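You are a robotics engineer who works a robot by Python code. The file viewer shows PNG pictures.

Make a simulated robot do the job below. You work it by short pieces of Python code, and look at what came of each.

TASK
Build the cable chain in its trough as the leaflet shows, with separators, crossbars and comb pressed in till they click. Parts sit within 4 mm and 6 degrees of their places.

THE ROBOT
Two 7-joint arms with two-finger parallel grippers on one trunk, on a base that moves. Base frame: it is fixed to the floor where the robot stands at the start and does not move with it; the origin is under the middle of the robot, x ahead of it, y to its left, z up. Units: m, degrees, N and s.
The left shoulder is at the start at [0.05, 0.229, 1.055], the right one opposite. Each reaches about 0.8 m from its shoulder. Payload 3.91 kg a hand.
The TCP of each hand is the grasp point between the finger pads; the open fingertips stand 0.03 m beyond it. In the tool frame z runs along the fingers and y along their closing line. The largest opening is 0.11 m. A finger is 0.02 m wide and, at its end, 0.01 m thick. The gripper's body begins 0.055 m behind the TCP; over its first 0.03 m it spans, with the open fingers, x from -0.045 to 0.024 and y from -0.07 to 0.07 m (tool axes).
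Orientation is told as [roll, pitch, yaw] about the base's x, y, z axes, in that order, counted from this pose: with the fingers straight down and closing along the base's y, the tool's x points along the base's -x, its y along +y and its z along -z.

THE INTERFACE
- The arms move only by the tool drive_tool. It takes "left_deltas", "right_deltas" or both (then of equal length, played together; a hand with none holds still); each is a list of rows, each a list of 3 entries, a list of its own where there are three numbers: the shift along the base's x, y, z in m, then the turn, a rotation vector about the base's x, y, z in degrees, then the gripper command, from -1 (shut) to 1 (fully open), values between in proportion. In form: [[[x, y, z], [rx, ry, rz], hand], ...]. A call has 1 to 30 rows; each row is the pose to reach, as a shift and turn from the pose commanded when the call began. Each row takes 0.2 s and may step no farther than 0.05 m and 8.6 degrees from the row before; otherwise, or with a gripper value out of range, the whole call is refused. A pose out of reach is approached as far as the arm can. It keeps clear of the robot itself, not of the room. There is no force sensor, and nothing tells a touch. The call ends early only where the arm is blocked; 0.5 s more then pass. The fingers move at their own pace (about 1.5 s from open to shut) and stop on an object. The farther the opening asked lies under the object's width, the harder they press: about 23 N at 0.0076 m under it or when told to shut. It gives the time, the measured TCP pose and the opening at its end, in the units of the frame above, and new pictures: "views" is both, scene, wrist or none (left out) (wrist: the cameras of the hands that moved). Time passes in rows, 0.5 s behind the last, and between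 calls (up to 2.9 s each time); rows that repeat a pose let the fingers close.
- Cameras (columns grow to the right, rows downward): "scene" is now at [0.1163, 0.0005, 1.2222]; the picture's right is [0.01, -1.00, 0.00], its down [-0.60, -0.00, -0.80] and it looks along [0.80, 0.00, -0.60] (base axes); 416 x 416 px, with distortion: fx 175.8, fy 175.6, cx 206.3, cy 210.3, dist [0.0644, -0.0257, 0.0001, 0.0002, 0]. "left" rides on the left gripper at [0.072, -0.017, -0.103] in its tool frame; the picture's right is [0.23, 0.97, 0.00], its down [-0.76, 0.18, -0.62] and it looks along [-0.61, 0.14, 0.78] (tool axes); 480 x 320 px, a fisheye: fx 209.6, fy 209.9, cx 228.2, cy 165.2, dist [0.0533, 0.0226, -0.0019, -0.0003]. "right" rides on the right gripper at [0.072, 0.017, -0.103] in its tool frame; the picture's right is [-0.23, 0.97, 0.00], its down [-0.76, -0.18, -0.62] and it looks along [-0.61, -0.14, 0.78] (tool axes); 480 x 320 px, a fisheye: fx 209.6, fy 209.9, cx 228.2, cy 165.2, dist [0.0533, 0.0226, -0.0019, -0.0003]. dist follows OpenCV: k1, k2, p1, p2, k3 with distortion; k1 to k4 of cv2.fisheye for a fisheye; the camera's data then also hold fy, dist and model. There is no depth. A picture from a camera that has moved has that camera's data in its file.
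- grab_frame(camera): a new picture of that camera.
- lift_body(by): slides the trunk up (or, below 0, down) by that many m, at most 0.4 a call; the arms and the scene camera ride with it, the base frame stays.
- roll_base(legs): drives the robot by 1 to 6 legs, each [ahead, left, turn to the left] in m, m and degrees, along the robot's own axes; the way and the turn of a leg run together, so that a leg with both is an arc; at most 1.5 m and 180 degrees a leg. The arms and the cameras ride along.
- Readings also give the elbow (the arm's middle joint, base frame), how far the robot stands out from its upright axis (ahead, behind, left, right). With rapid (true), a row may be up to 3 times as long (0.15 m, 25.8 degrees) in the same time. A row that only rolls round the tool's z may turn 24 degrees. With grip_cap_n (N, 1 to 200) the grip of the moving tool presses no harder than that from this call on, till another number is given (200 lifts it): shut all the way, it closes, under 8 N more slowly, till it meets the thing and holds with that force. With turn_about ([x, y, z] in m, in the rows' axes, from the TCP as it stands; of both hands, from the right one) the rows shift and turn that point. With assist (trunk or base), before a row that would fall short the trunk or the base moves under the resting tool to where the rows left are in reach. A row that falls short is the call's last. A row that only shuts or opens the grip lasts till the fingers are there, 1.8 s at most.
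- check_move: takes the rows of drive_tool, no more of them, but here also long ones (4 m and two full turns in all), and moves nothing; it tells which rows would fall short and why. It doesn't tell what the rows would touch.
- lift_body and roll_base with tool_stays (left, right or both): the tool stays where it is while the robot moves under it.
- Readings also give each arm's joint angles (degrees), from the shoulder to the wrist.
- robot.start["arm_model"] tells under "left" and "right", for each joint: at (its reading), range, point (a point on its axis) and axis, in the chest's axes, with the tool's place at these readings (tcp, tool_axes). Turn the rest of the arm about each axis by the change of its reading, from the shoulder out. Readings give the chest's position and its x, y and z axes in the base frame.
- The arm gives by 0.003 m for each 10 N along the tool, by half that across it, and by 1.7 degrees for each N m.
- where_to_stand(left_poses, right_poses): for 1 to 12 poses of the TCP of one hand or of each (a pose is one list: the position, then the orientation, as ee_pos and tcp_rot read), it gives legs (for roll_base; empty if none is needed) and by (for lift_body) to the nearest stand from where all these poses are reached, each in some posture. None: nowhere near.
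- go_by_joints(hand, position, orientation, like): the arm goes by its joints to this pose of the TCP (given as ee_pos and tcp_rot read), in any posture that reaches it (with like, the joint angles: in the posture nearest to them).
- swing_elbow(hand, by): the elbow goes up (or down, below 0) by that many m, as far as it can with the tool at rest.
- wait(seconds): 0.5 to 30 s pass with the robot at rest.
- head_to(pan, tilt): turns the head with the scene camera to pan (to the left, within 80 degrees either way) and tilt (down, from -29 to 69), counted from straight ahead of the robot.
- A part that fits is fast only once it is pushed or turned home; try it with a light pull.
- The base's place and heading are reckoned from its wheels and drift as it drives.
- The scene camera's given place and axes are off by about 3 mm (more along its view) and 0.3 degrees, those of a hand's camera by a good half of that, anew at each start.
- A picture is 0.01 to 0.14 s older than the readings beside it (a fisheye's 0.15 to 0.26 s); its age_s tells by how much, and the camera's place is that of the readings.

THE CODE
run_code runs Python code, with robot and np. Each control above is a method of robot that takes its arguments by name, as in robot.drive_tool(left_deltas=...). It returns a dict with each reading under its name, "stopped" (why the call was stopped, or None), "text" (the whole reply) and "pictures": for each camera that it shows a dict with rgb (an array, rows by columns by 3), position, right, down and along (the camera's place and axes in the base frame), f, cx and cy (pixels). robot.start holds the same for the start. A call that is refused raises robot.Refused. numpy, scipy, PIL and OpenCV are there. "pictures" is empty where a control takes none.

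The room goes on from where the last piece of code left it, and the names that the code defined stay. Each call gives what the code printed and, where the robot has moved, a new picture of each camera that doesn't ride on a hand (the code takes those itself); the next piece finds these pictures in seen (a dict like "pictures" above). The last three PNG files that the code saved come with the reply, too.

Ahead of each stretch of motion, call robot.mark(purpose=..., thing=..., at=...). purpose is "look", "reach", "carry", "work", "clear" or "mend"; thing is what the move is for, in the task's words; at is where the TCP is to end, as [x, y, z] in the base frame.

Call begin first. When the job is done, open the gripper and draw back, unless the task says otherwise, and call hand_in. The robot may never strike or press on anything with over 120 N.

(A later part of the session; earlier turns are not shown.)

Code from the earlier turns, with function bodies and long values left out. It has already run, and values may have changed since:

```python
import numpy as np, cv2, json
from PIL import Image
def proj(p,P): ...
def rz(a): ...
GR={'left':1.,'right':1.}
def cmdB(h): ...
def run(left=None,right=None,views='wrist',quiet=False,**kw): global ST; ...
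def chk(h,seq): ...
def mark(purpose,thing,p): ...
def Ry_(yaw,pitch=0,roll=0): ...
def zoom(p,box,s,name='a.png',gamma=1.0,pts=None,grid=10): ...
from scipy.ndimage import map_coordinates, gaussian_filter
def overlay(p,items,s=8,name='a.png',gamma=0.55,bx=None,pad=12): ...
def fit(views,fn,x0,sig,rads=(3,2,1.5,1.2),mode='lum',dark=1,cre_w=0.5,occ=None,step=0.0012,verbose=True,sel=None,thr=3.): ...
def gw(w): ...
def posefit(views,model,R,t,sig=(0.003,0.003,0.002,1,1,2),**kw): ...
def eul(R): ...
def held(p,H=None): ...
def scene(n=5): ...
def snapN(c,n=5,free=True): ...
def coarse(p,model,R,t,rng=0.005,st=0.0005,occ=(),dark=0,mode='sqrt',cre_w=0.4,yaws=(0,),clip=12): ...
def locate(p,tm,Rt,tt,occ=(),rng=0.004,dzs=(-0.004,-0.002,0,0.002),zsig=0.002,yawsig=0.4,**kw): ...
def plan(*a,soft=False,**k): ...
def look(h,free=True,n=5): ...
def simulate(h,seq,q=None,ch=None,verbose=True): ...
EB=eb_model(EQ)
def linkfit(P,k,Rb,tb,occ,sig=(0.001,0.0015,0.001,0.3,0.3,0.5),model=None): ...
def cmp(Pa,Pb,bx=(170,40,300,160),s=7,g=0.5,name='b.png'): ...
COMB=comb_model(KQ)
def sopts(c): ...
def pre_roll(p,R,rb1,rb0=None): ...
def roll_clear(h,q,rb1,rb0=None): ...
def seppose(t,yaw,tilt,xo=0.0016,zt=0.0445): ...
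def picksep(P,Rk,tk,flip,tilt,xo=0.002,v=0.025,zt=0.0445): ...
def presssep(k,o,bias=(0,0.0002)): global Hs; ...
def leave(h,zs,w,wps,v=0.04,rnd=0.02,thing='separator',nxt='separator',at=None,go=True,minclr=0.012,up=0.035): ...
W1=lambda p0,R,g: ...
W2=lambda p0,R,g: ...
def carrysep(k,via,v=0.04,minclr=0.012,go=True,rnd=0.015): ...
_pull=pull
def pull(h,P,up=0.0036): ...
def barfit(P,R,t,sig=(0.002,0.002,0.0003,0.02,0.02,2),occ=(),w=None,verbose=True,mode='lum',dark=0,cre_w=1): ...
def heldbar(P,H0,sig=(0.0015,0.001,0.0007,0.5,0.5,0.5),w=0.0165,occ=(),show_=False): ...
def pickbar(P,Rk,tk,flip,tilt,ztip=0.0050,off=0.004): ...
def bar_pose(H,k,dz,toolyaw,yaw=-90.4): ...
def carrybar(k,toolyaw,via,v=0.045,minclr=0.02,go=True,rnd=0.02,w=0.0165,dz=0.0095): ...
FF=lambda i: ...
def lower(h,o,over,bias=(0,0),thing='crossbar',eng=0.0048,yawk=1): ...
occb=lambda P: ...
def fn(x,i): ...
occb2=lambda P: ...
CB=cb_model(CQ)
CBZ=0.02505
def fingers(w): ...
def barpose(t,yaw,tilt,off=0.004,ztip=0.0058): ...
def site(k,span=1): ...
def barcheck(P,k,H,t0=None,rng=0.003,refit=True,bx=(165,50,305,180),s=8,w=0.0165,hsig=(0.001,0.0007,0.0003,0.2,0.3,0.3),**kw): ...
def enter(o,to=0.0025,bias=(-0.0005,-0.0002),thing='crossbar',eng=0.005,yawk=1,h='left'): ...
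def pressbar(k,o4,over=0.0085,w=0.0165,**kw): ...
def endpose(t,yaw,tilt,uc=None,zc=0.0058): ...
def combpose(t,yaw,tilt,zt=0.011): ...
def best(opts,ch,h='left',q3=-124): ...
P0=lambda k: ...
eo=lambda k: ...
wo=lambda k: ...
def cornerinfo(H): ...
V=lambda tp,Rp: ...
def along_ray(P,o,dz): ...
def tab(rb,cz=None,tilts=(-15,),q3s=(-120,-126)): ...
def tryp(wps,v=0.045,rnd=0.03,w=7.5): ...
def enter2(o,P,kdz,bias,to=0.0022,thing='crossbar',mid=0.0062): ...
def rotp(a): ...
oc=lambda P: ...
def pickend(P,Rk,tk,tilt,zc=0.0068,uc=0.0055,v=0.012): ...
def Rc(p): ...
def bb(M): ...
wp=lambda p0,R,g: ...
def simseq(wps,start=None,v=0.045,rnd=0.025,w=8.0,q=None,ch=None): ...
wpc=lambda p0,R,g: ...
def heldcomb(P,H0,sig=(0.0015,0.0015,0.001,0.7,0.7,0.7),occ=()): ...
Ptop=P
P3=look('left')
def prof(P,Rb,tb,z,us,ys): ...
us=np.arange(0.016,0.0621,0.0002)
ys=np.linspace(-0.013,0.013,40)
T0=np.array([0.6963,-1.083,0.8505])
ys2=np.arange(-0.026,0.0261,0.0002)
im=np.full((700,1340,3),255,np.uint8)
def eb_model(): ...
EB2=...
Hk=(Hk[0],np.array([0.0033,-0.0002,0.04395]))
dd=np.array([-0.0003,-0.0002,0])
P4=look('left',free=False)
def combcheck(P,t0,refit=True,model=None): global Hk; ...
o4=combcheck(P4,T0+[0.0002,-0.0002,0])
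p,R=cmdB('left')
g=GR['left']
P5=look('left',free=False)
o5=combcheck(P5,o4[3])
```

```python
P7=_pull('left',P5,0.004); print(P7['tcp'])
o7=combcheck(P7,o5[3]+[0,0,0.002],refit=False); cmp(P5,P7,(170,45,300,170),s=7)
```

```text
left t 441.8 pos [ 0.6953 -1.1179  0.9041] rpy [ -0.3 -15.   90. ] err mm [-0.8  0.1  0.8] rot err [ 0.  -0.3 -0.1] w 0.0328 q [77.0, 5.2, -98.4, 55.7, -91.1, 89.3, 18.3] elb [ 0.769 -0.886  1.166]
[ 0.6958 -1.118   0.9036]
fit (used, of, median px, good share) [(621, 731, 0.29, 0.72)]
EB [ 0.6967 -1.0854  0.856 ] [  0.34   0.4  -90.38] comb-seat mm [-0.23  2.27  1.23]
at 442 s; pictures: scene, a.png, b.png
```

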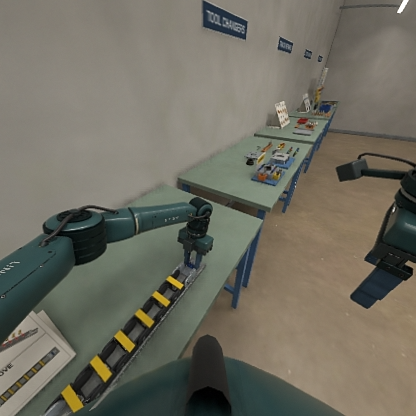

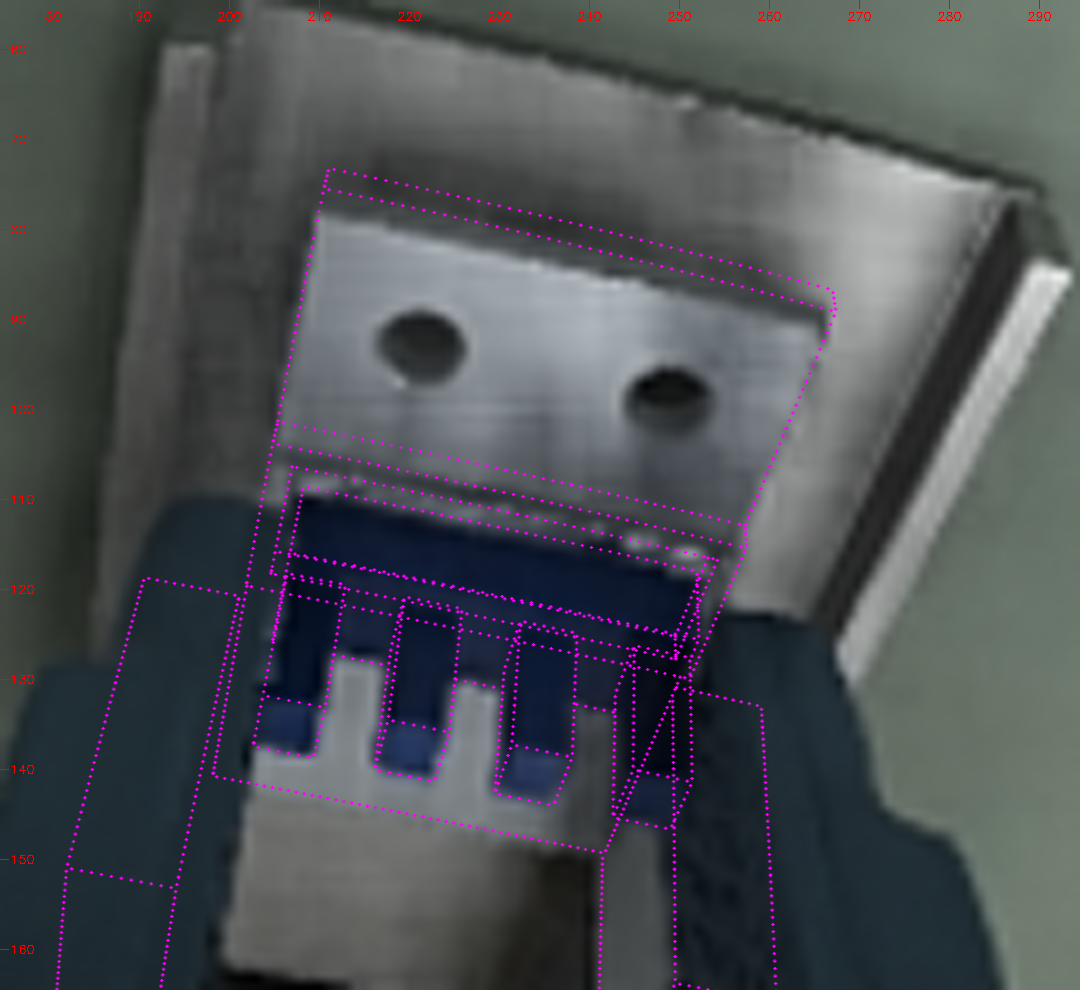

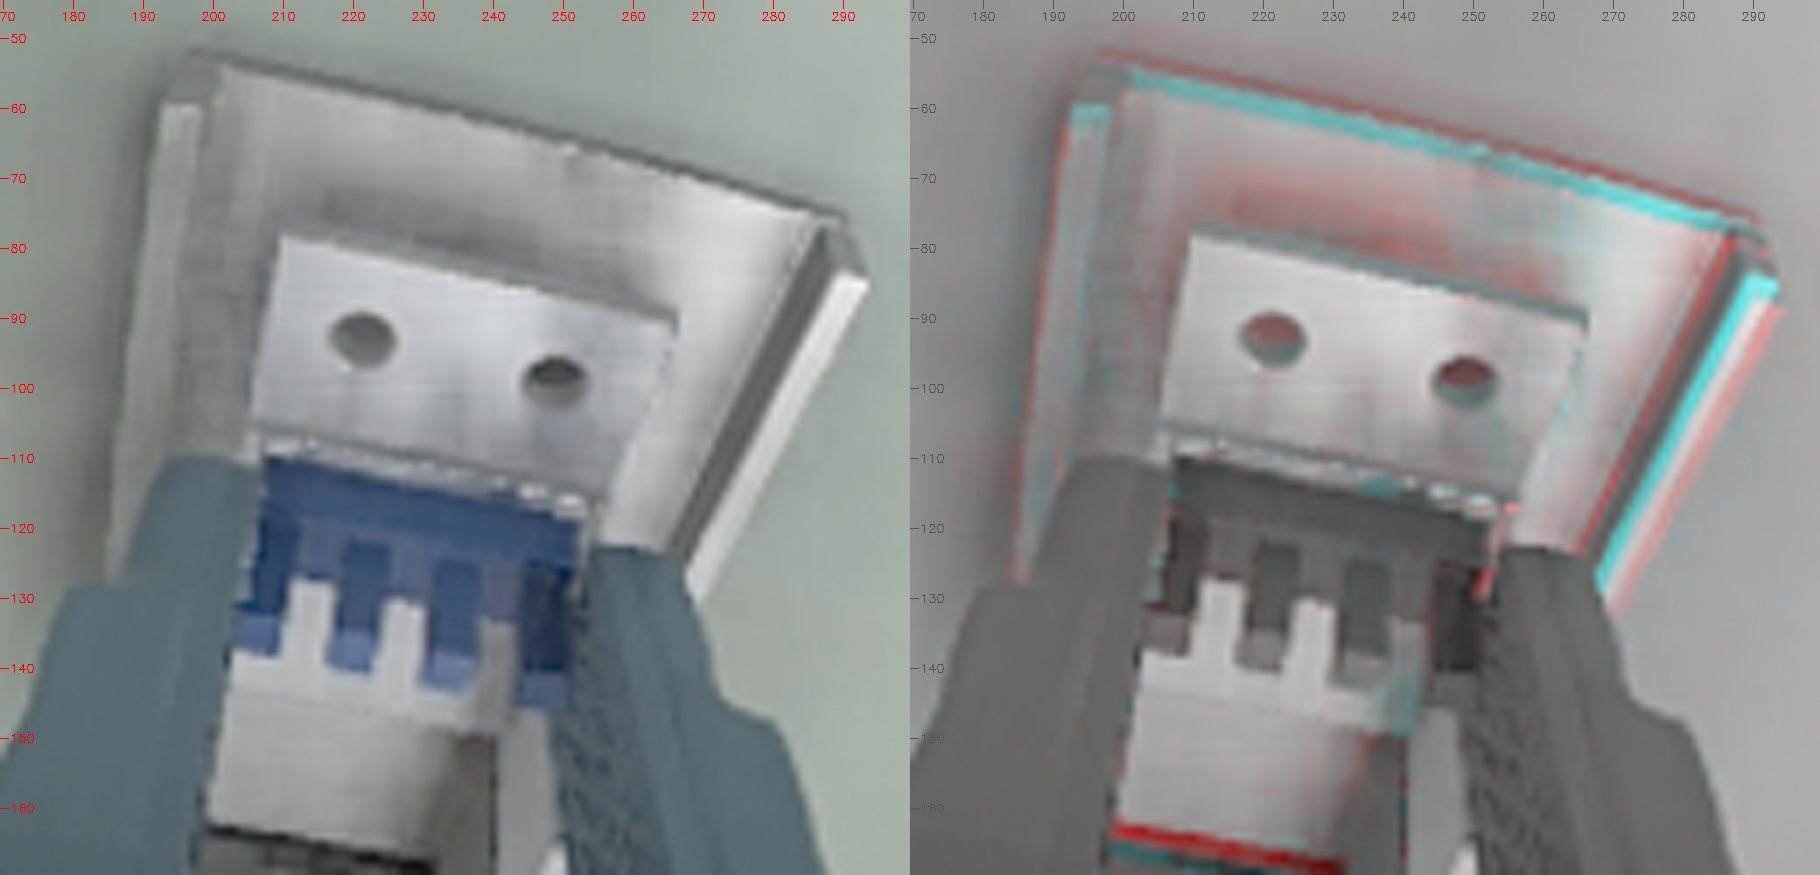

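```python
p,R=cmdB('left'); p0=np.r_[p[:2],0.8988]; g1=gw(0.041)
mark('clear','comb',p0+[-0.03,-0.02,0.16])
run(left=[(p0,R,GR['left']),(p0,R,g1)],views='none',quiet=True)
seq=plan('left',[(p0+[0,-0.001,0.045],R,g1),(p0+[-0.03,-0.02,0.16],Ry_(90,-5),gw(0.08))],v=0.035,rnd=0.015)
simulate('left',seq); r=chk('left',seq)
if 'every row is in reach' in r['text']:
    run(left=seq,views='none'); P=look('left'); Pend=P
    Image.fromarray(P['rgb'].astype(np.uint8)).resize((1440,960),Image.BICUBIC).save('b.png')
    zoom(P,(170,20,290,190),s=7,gamma=0.7)
```

```text
sim: rows 7 max ik err 0.0 | leaflet clr 0.138 elbow row 0 | wall 0.376 elbow | end q [ 91.   9. -90.  70. -87.  95.  28.] elbow [ 0.79  -0.881  1.245]
every row is in reach
left t 444.7 pos [ 0.6668 -1.137   1.0598] rpy [-0.1 -5.1 89.9] err mm [0.7 1.  1. ] rot err [ 0.1 -0.1 -0.1] w 0.0799 q [91.1, 9.2, -89.9, 70.9, -86.7, 95.1, 28.5] elb [ 0.791 -0.879  1.246]
at 445 s; pictures: scene, b.png, a.png
```

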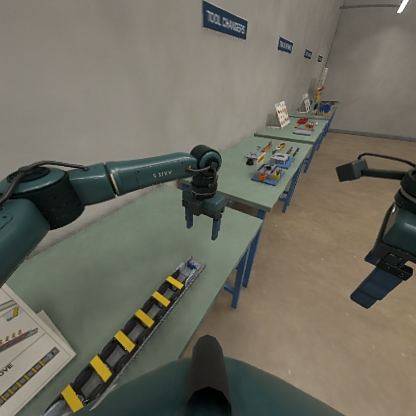

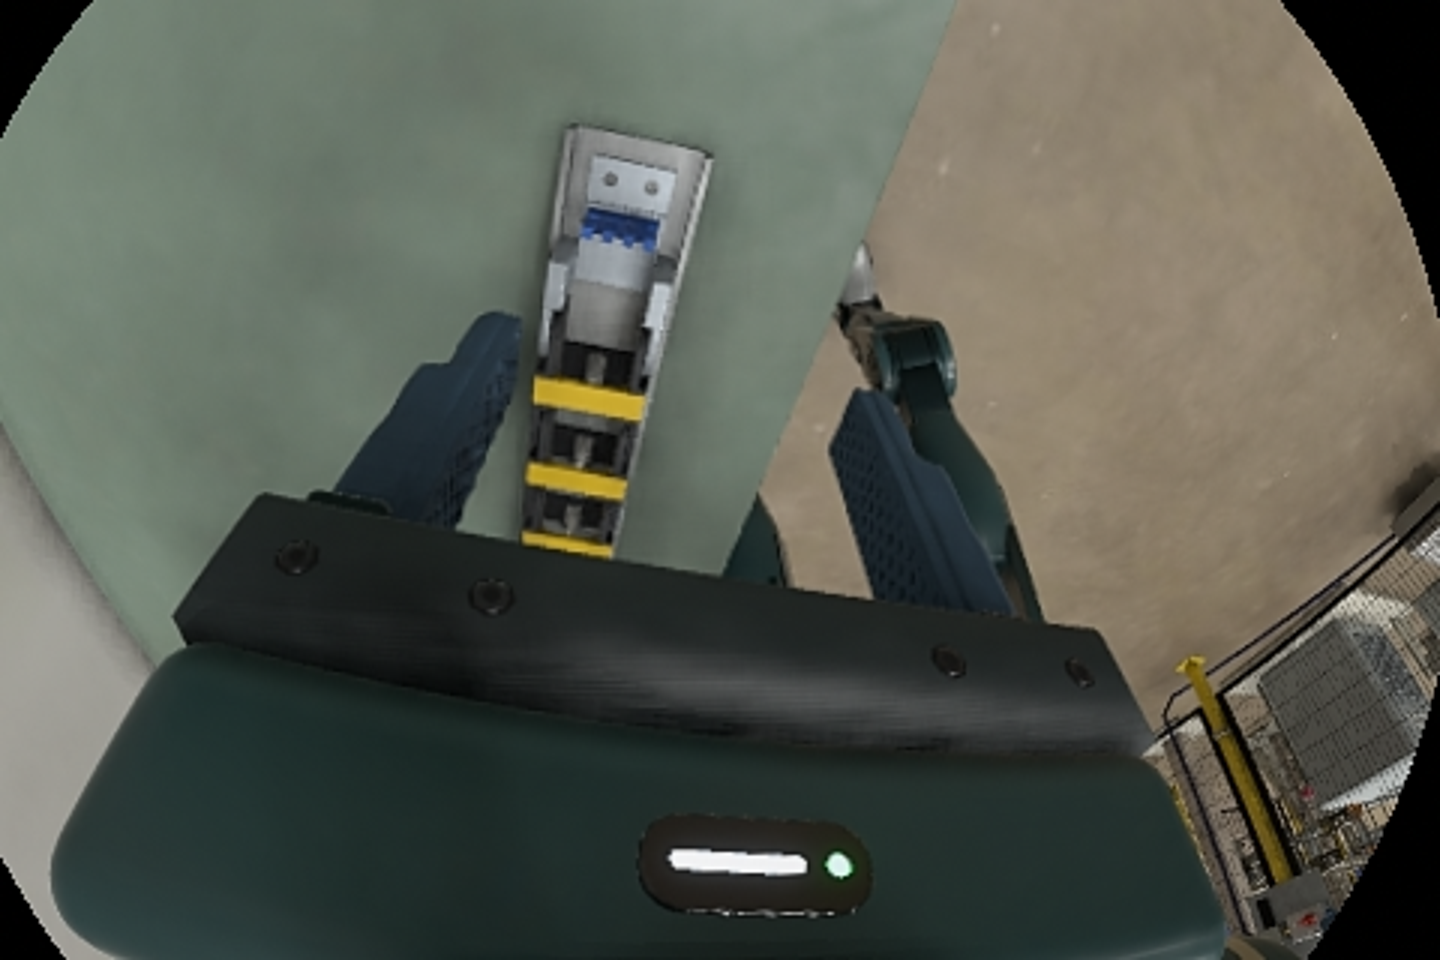

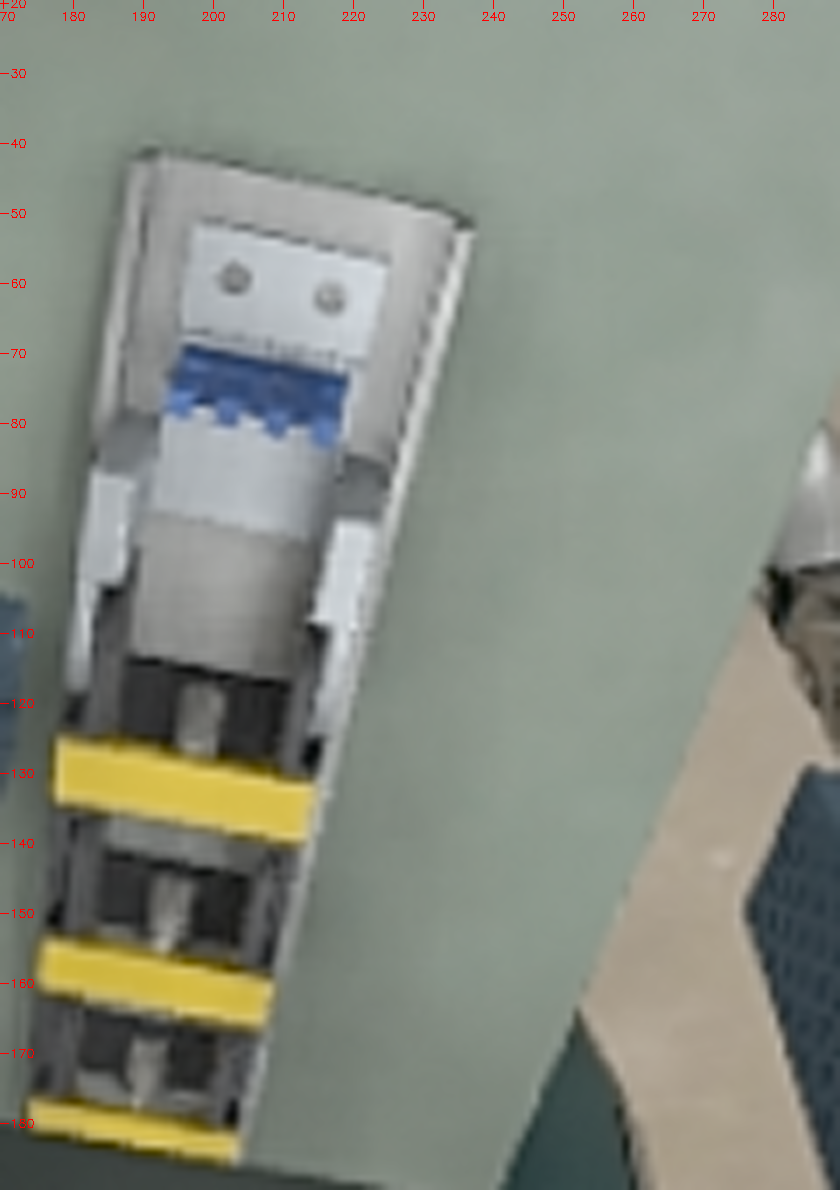

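```python
mark('look','cable chain',cmdB('left')[0])
ST=robot.head_to(pan=38,tilt=48); Sx=scene()
print(type(Sx)); Ps=Sx if 'rgb' in Sx else Sx['scene']
uv=proj(Ps,np.array([[0.697,-0.62,0.85],[0.697,-1.16,0.85]])); print(uv)
Image.fromarray(Ps['rgb'].astype(np.uint8)).resize((1248,1248),Image.BICUBIC).save('b.png')
```

```text
<class 'dict'>
[[128.7713 292.1057]
 [288.6986 239.6211]]
at 447 s; pictures: scene, b.png
```

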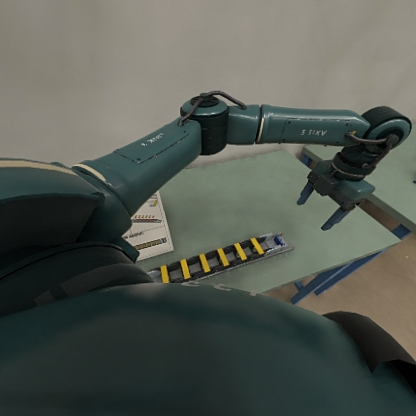

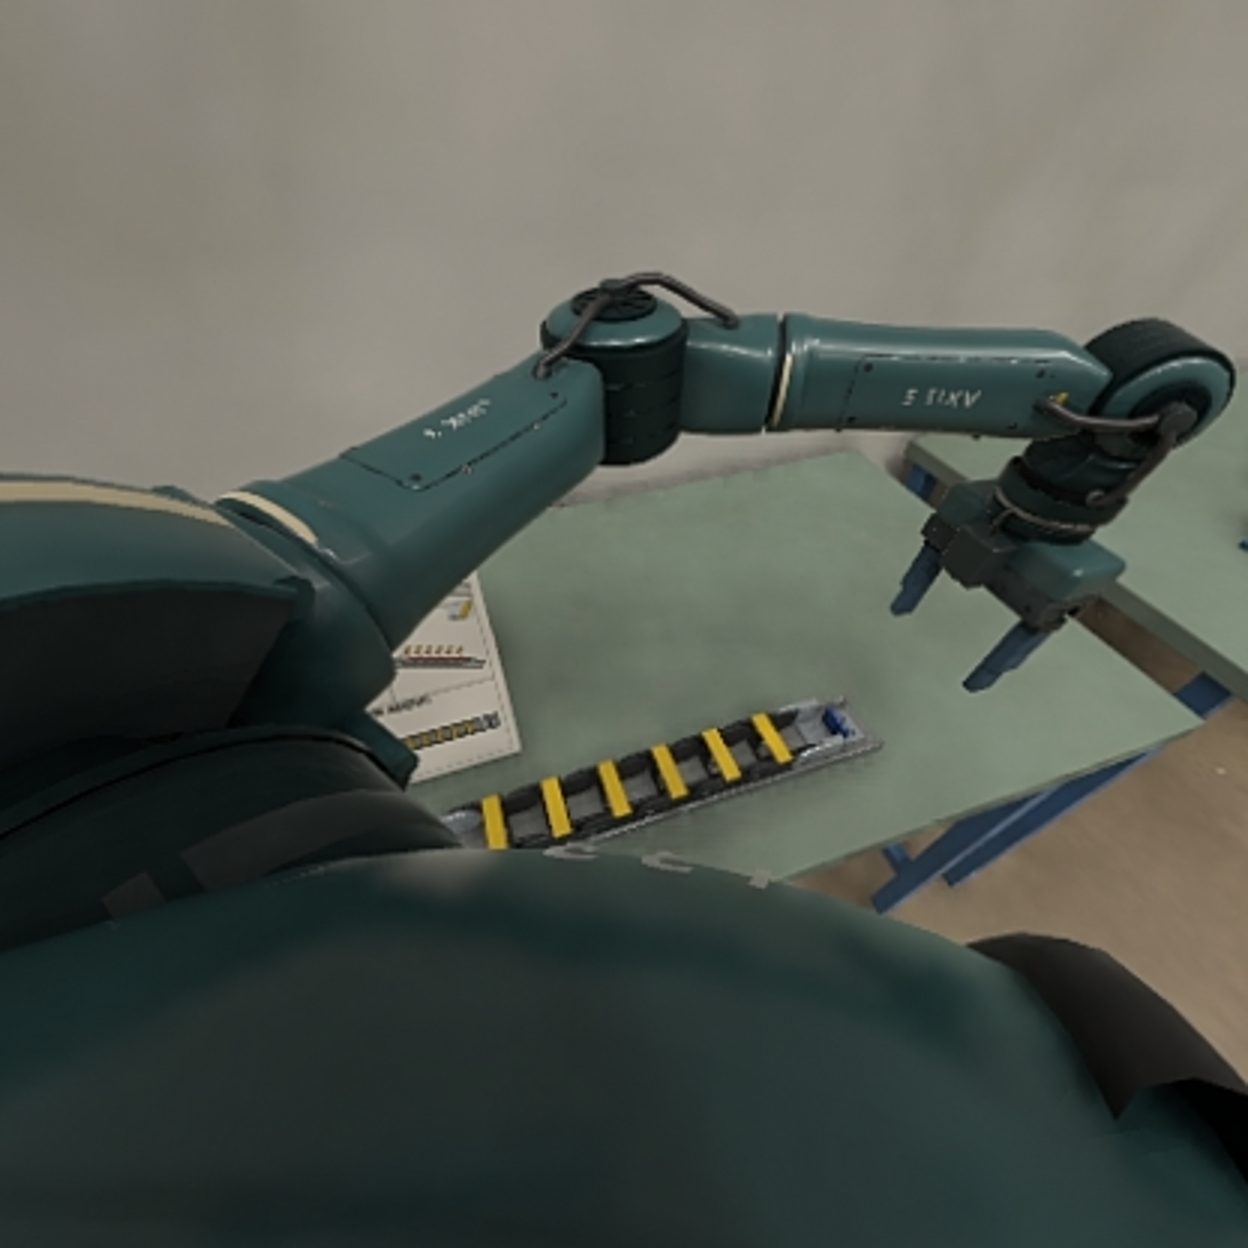

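```python
Ps=snapN('scene',6)
Rr,tt=rz(-90.2),np.array([0.6968,-0.7236,0.851]); res=[]
for k in range(1,7):
    t0=tt+[-0.0001*(k-1),-0.06*(k-1),CBZ]
    R1,t1=coarse(Ps,CB,Rr,t0,rng=0.008,st=0.001,mode='yel',dark=1,cre_w=0)
    try:
        R1,t1=posefit(Ps,CB,R1,t1,sig=(0.003,0.003,0.0001,0.02,0.02,3),rads=(1.5,1),dark=1,cre_w=0,step=0.001,mode='yel',verbose=False)
    except Exception as e: print(e)
    res.append((R1,t1)); print(k,t1.round(4),eul(R1)[2].round(1))
print('pitch',np.diff([r[1][1] for r in res]).round(4))
overlay(Ps,[(CB,*r) for r in res],s=8,bx=(135,215,305,295),gamma=0.7)
zoom(Ps,(135,215,305,295),s=8,gamma=0.6,name='b.png')
# end of the chain in the hand camera
Rb,tb=locate(Pend,site(6,1),rz(-90.0),np.array([0.6963,-1.0235,0.851]),[(fingers(0.08),Pend['R'],Pend['tcp'])],0.003,(-0.002,0,0.002),0.002); print('link 6 + neighbours',tb,eul(Rb).round(2),fit.q)
R7,t7=posefit(Pend,EB2,Rb,tb+Rb@[0.06,0,0],sig=(0.002,0.002,0.0005,1,1,1),rads=(1.5,1),dark=0,step=0.0008,thr=1.5); print('EB',t7,eul(R7).round(1))
Rk,tk=posefit(Pend,COMB,R7,t7+R7@[0.0267,0,0.0032],sig=(0.002,0.002,0.0005,1,1,2),rads=(1.5,1),dark=1,step=0.0008); print('comb-seat mm',((tk-t7-R7@[0.0267,0,0.0032])*1000).round(1),eul(Rk).round(1))
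overlay(Pend,[(site(6,1),Rb,tb),(COMB,Rk,tk)],s=7,bx=(165,30,245,190),gamma=0.7,name='c.png')
```

```text
1 [ 0.7022 -0.7232  0.876 ] -90.2
2 [ 0.7023 -0.7833  0.876 ] -90.3
3 [ 0.7018 -0.8437  0.876 ] -90.0
4 [ 0.7014 -0.9043  0.876 ] -89.9
5 [ 0.7018 -0.9645  0.876 ] -89.2
6 [ 0.7024 -1.0251  0.876 ] -89.1
pitch [-0.0601 -0.0604 -0.0606 -0.0601 -0.0607]
link 6 + neighbours [ 0.697  -1.024   0.8505] [ -0.01   0.01 -90.19] [(2205, 2564, 0.33, 0.69)]
fit (used, of, median px, good share) [(1224, 1368, 0.26, 0.78)]
EB [ 0.6967 -1.0839  0.8496] [ -0.4  -0.8 -90. ]
fit (used, of, median px, good share) [(415, 465, 0.19, 0.85)]
comb-seat mm [-0.2  0.7  0.1] [ -0.6  -0.3 -89.9]
at 447 s; pictures: a.png, b.png, c.png
```

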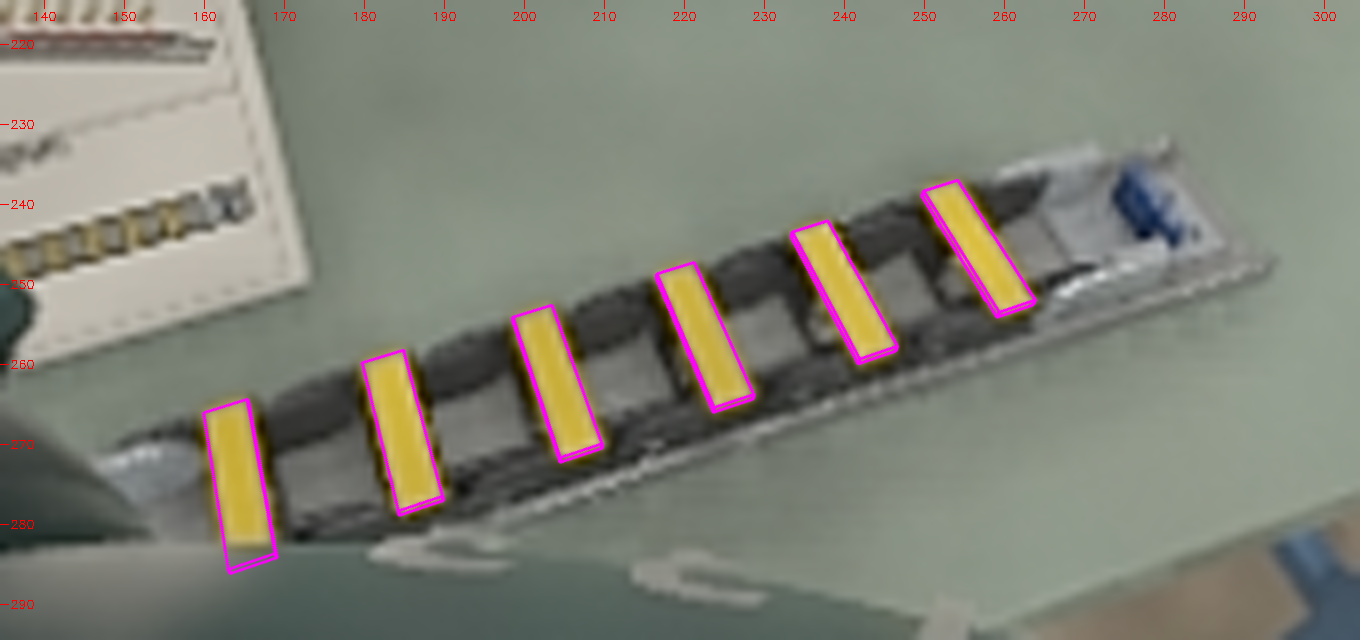

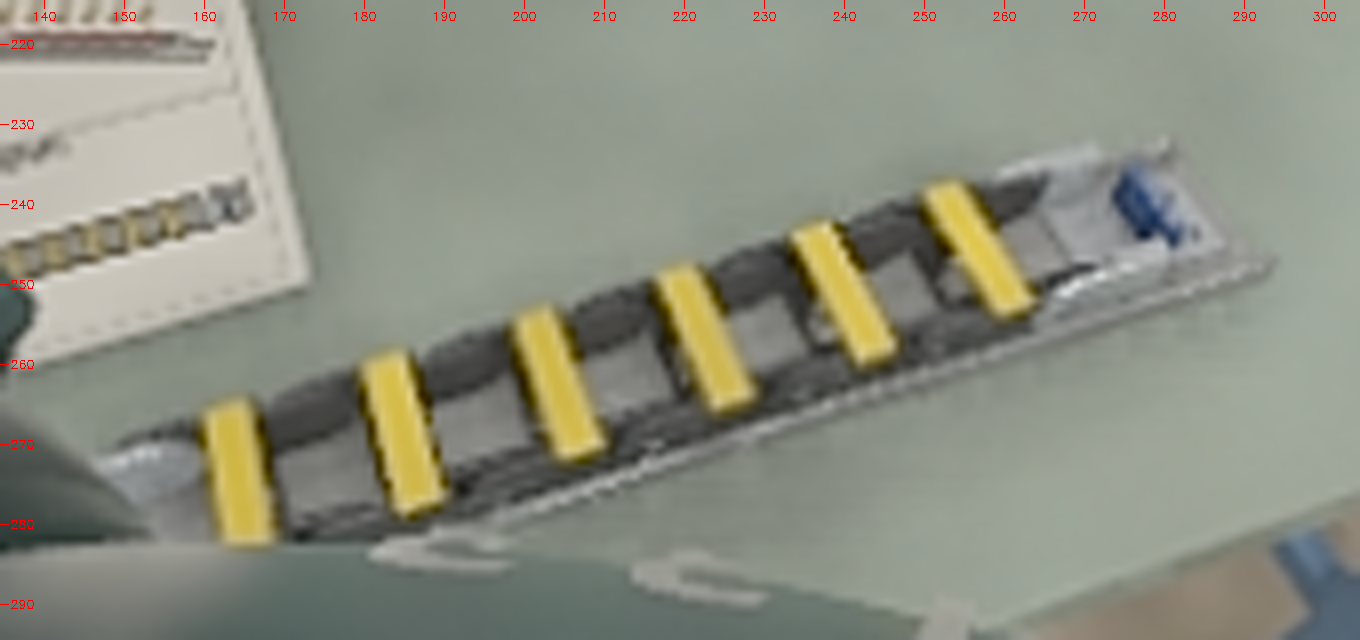

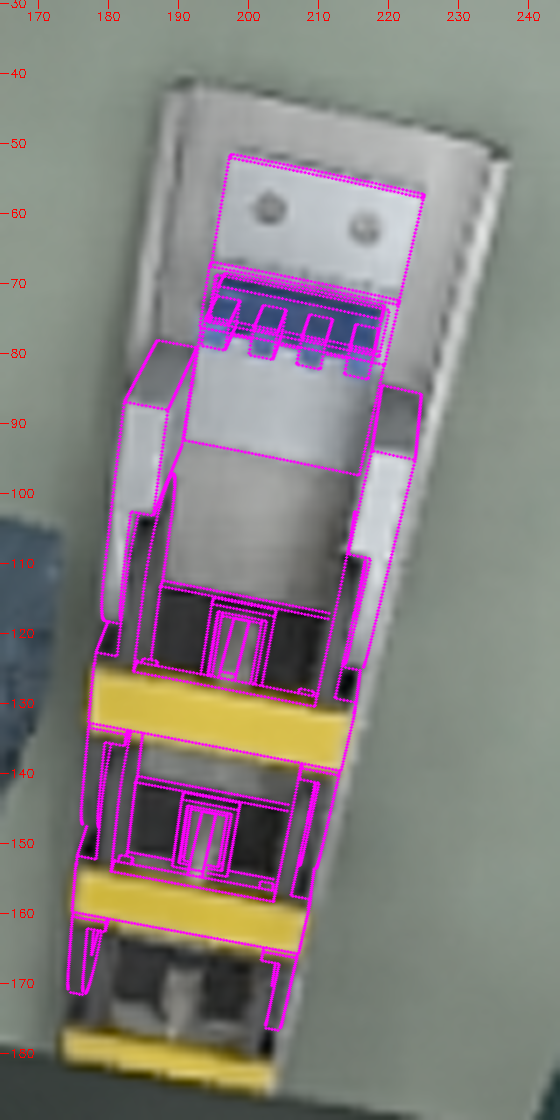

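Request:
hand_in()

```text
Handed in.
```

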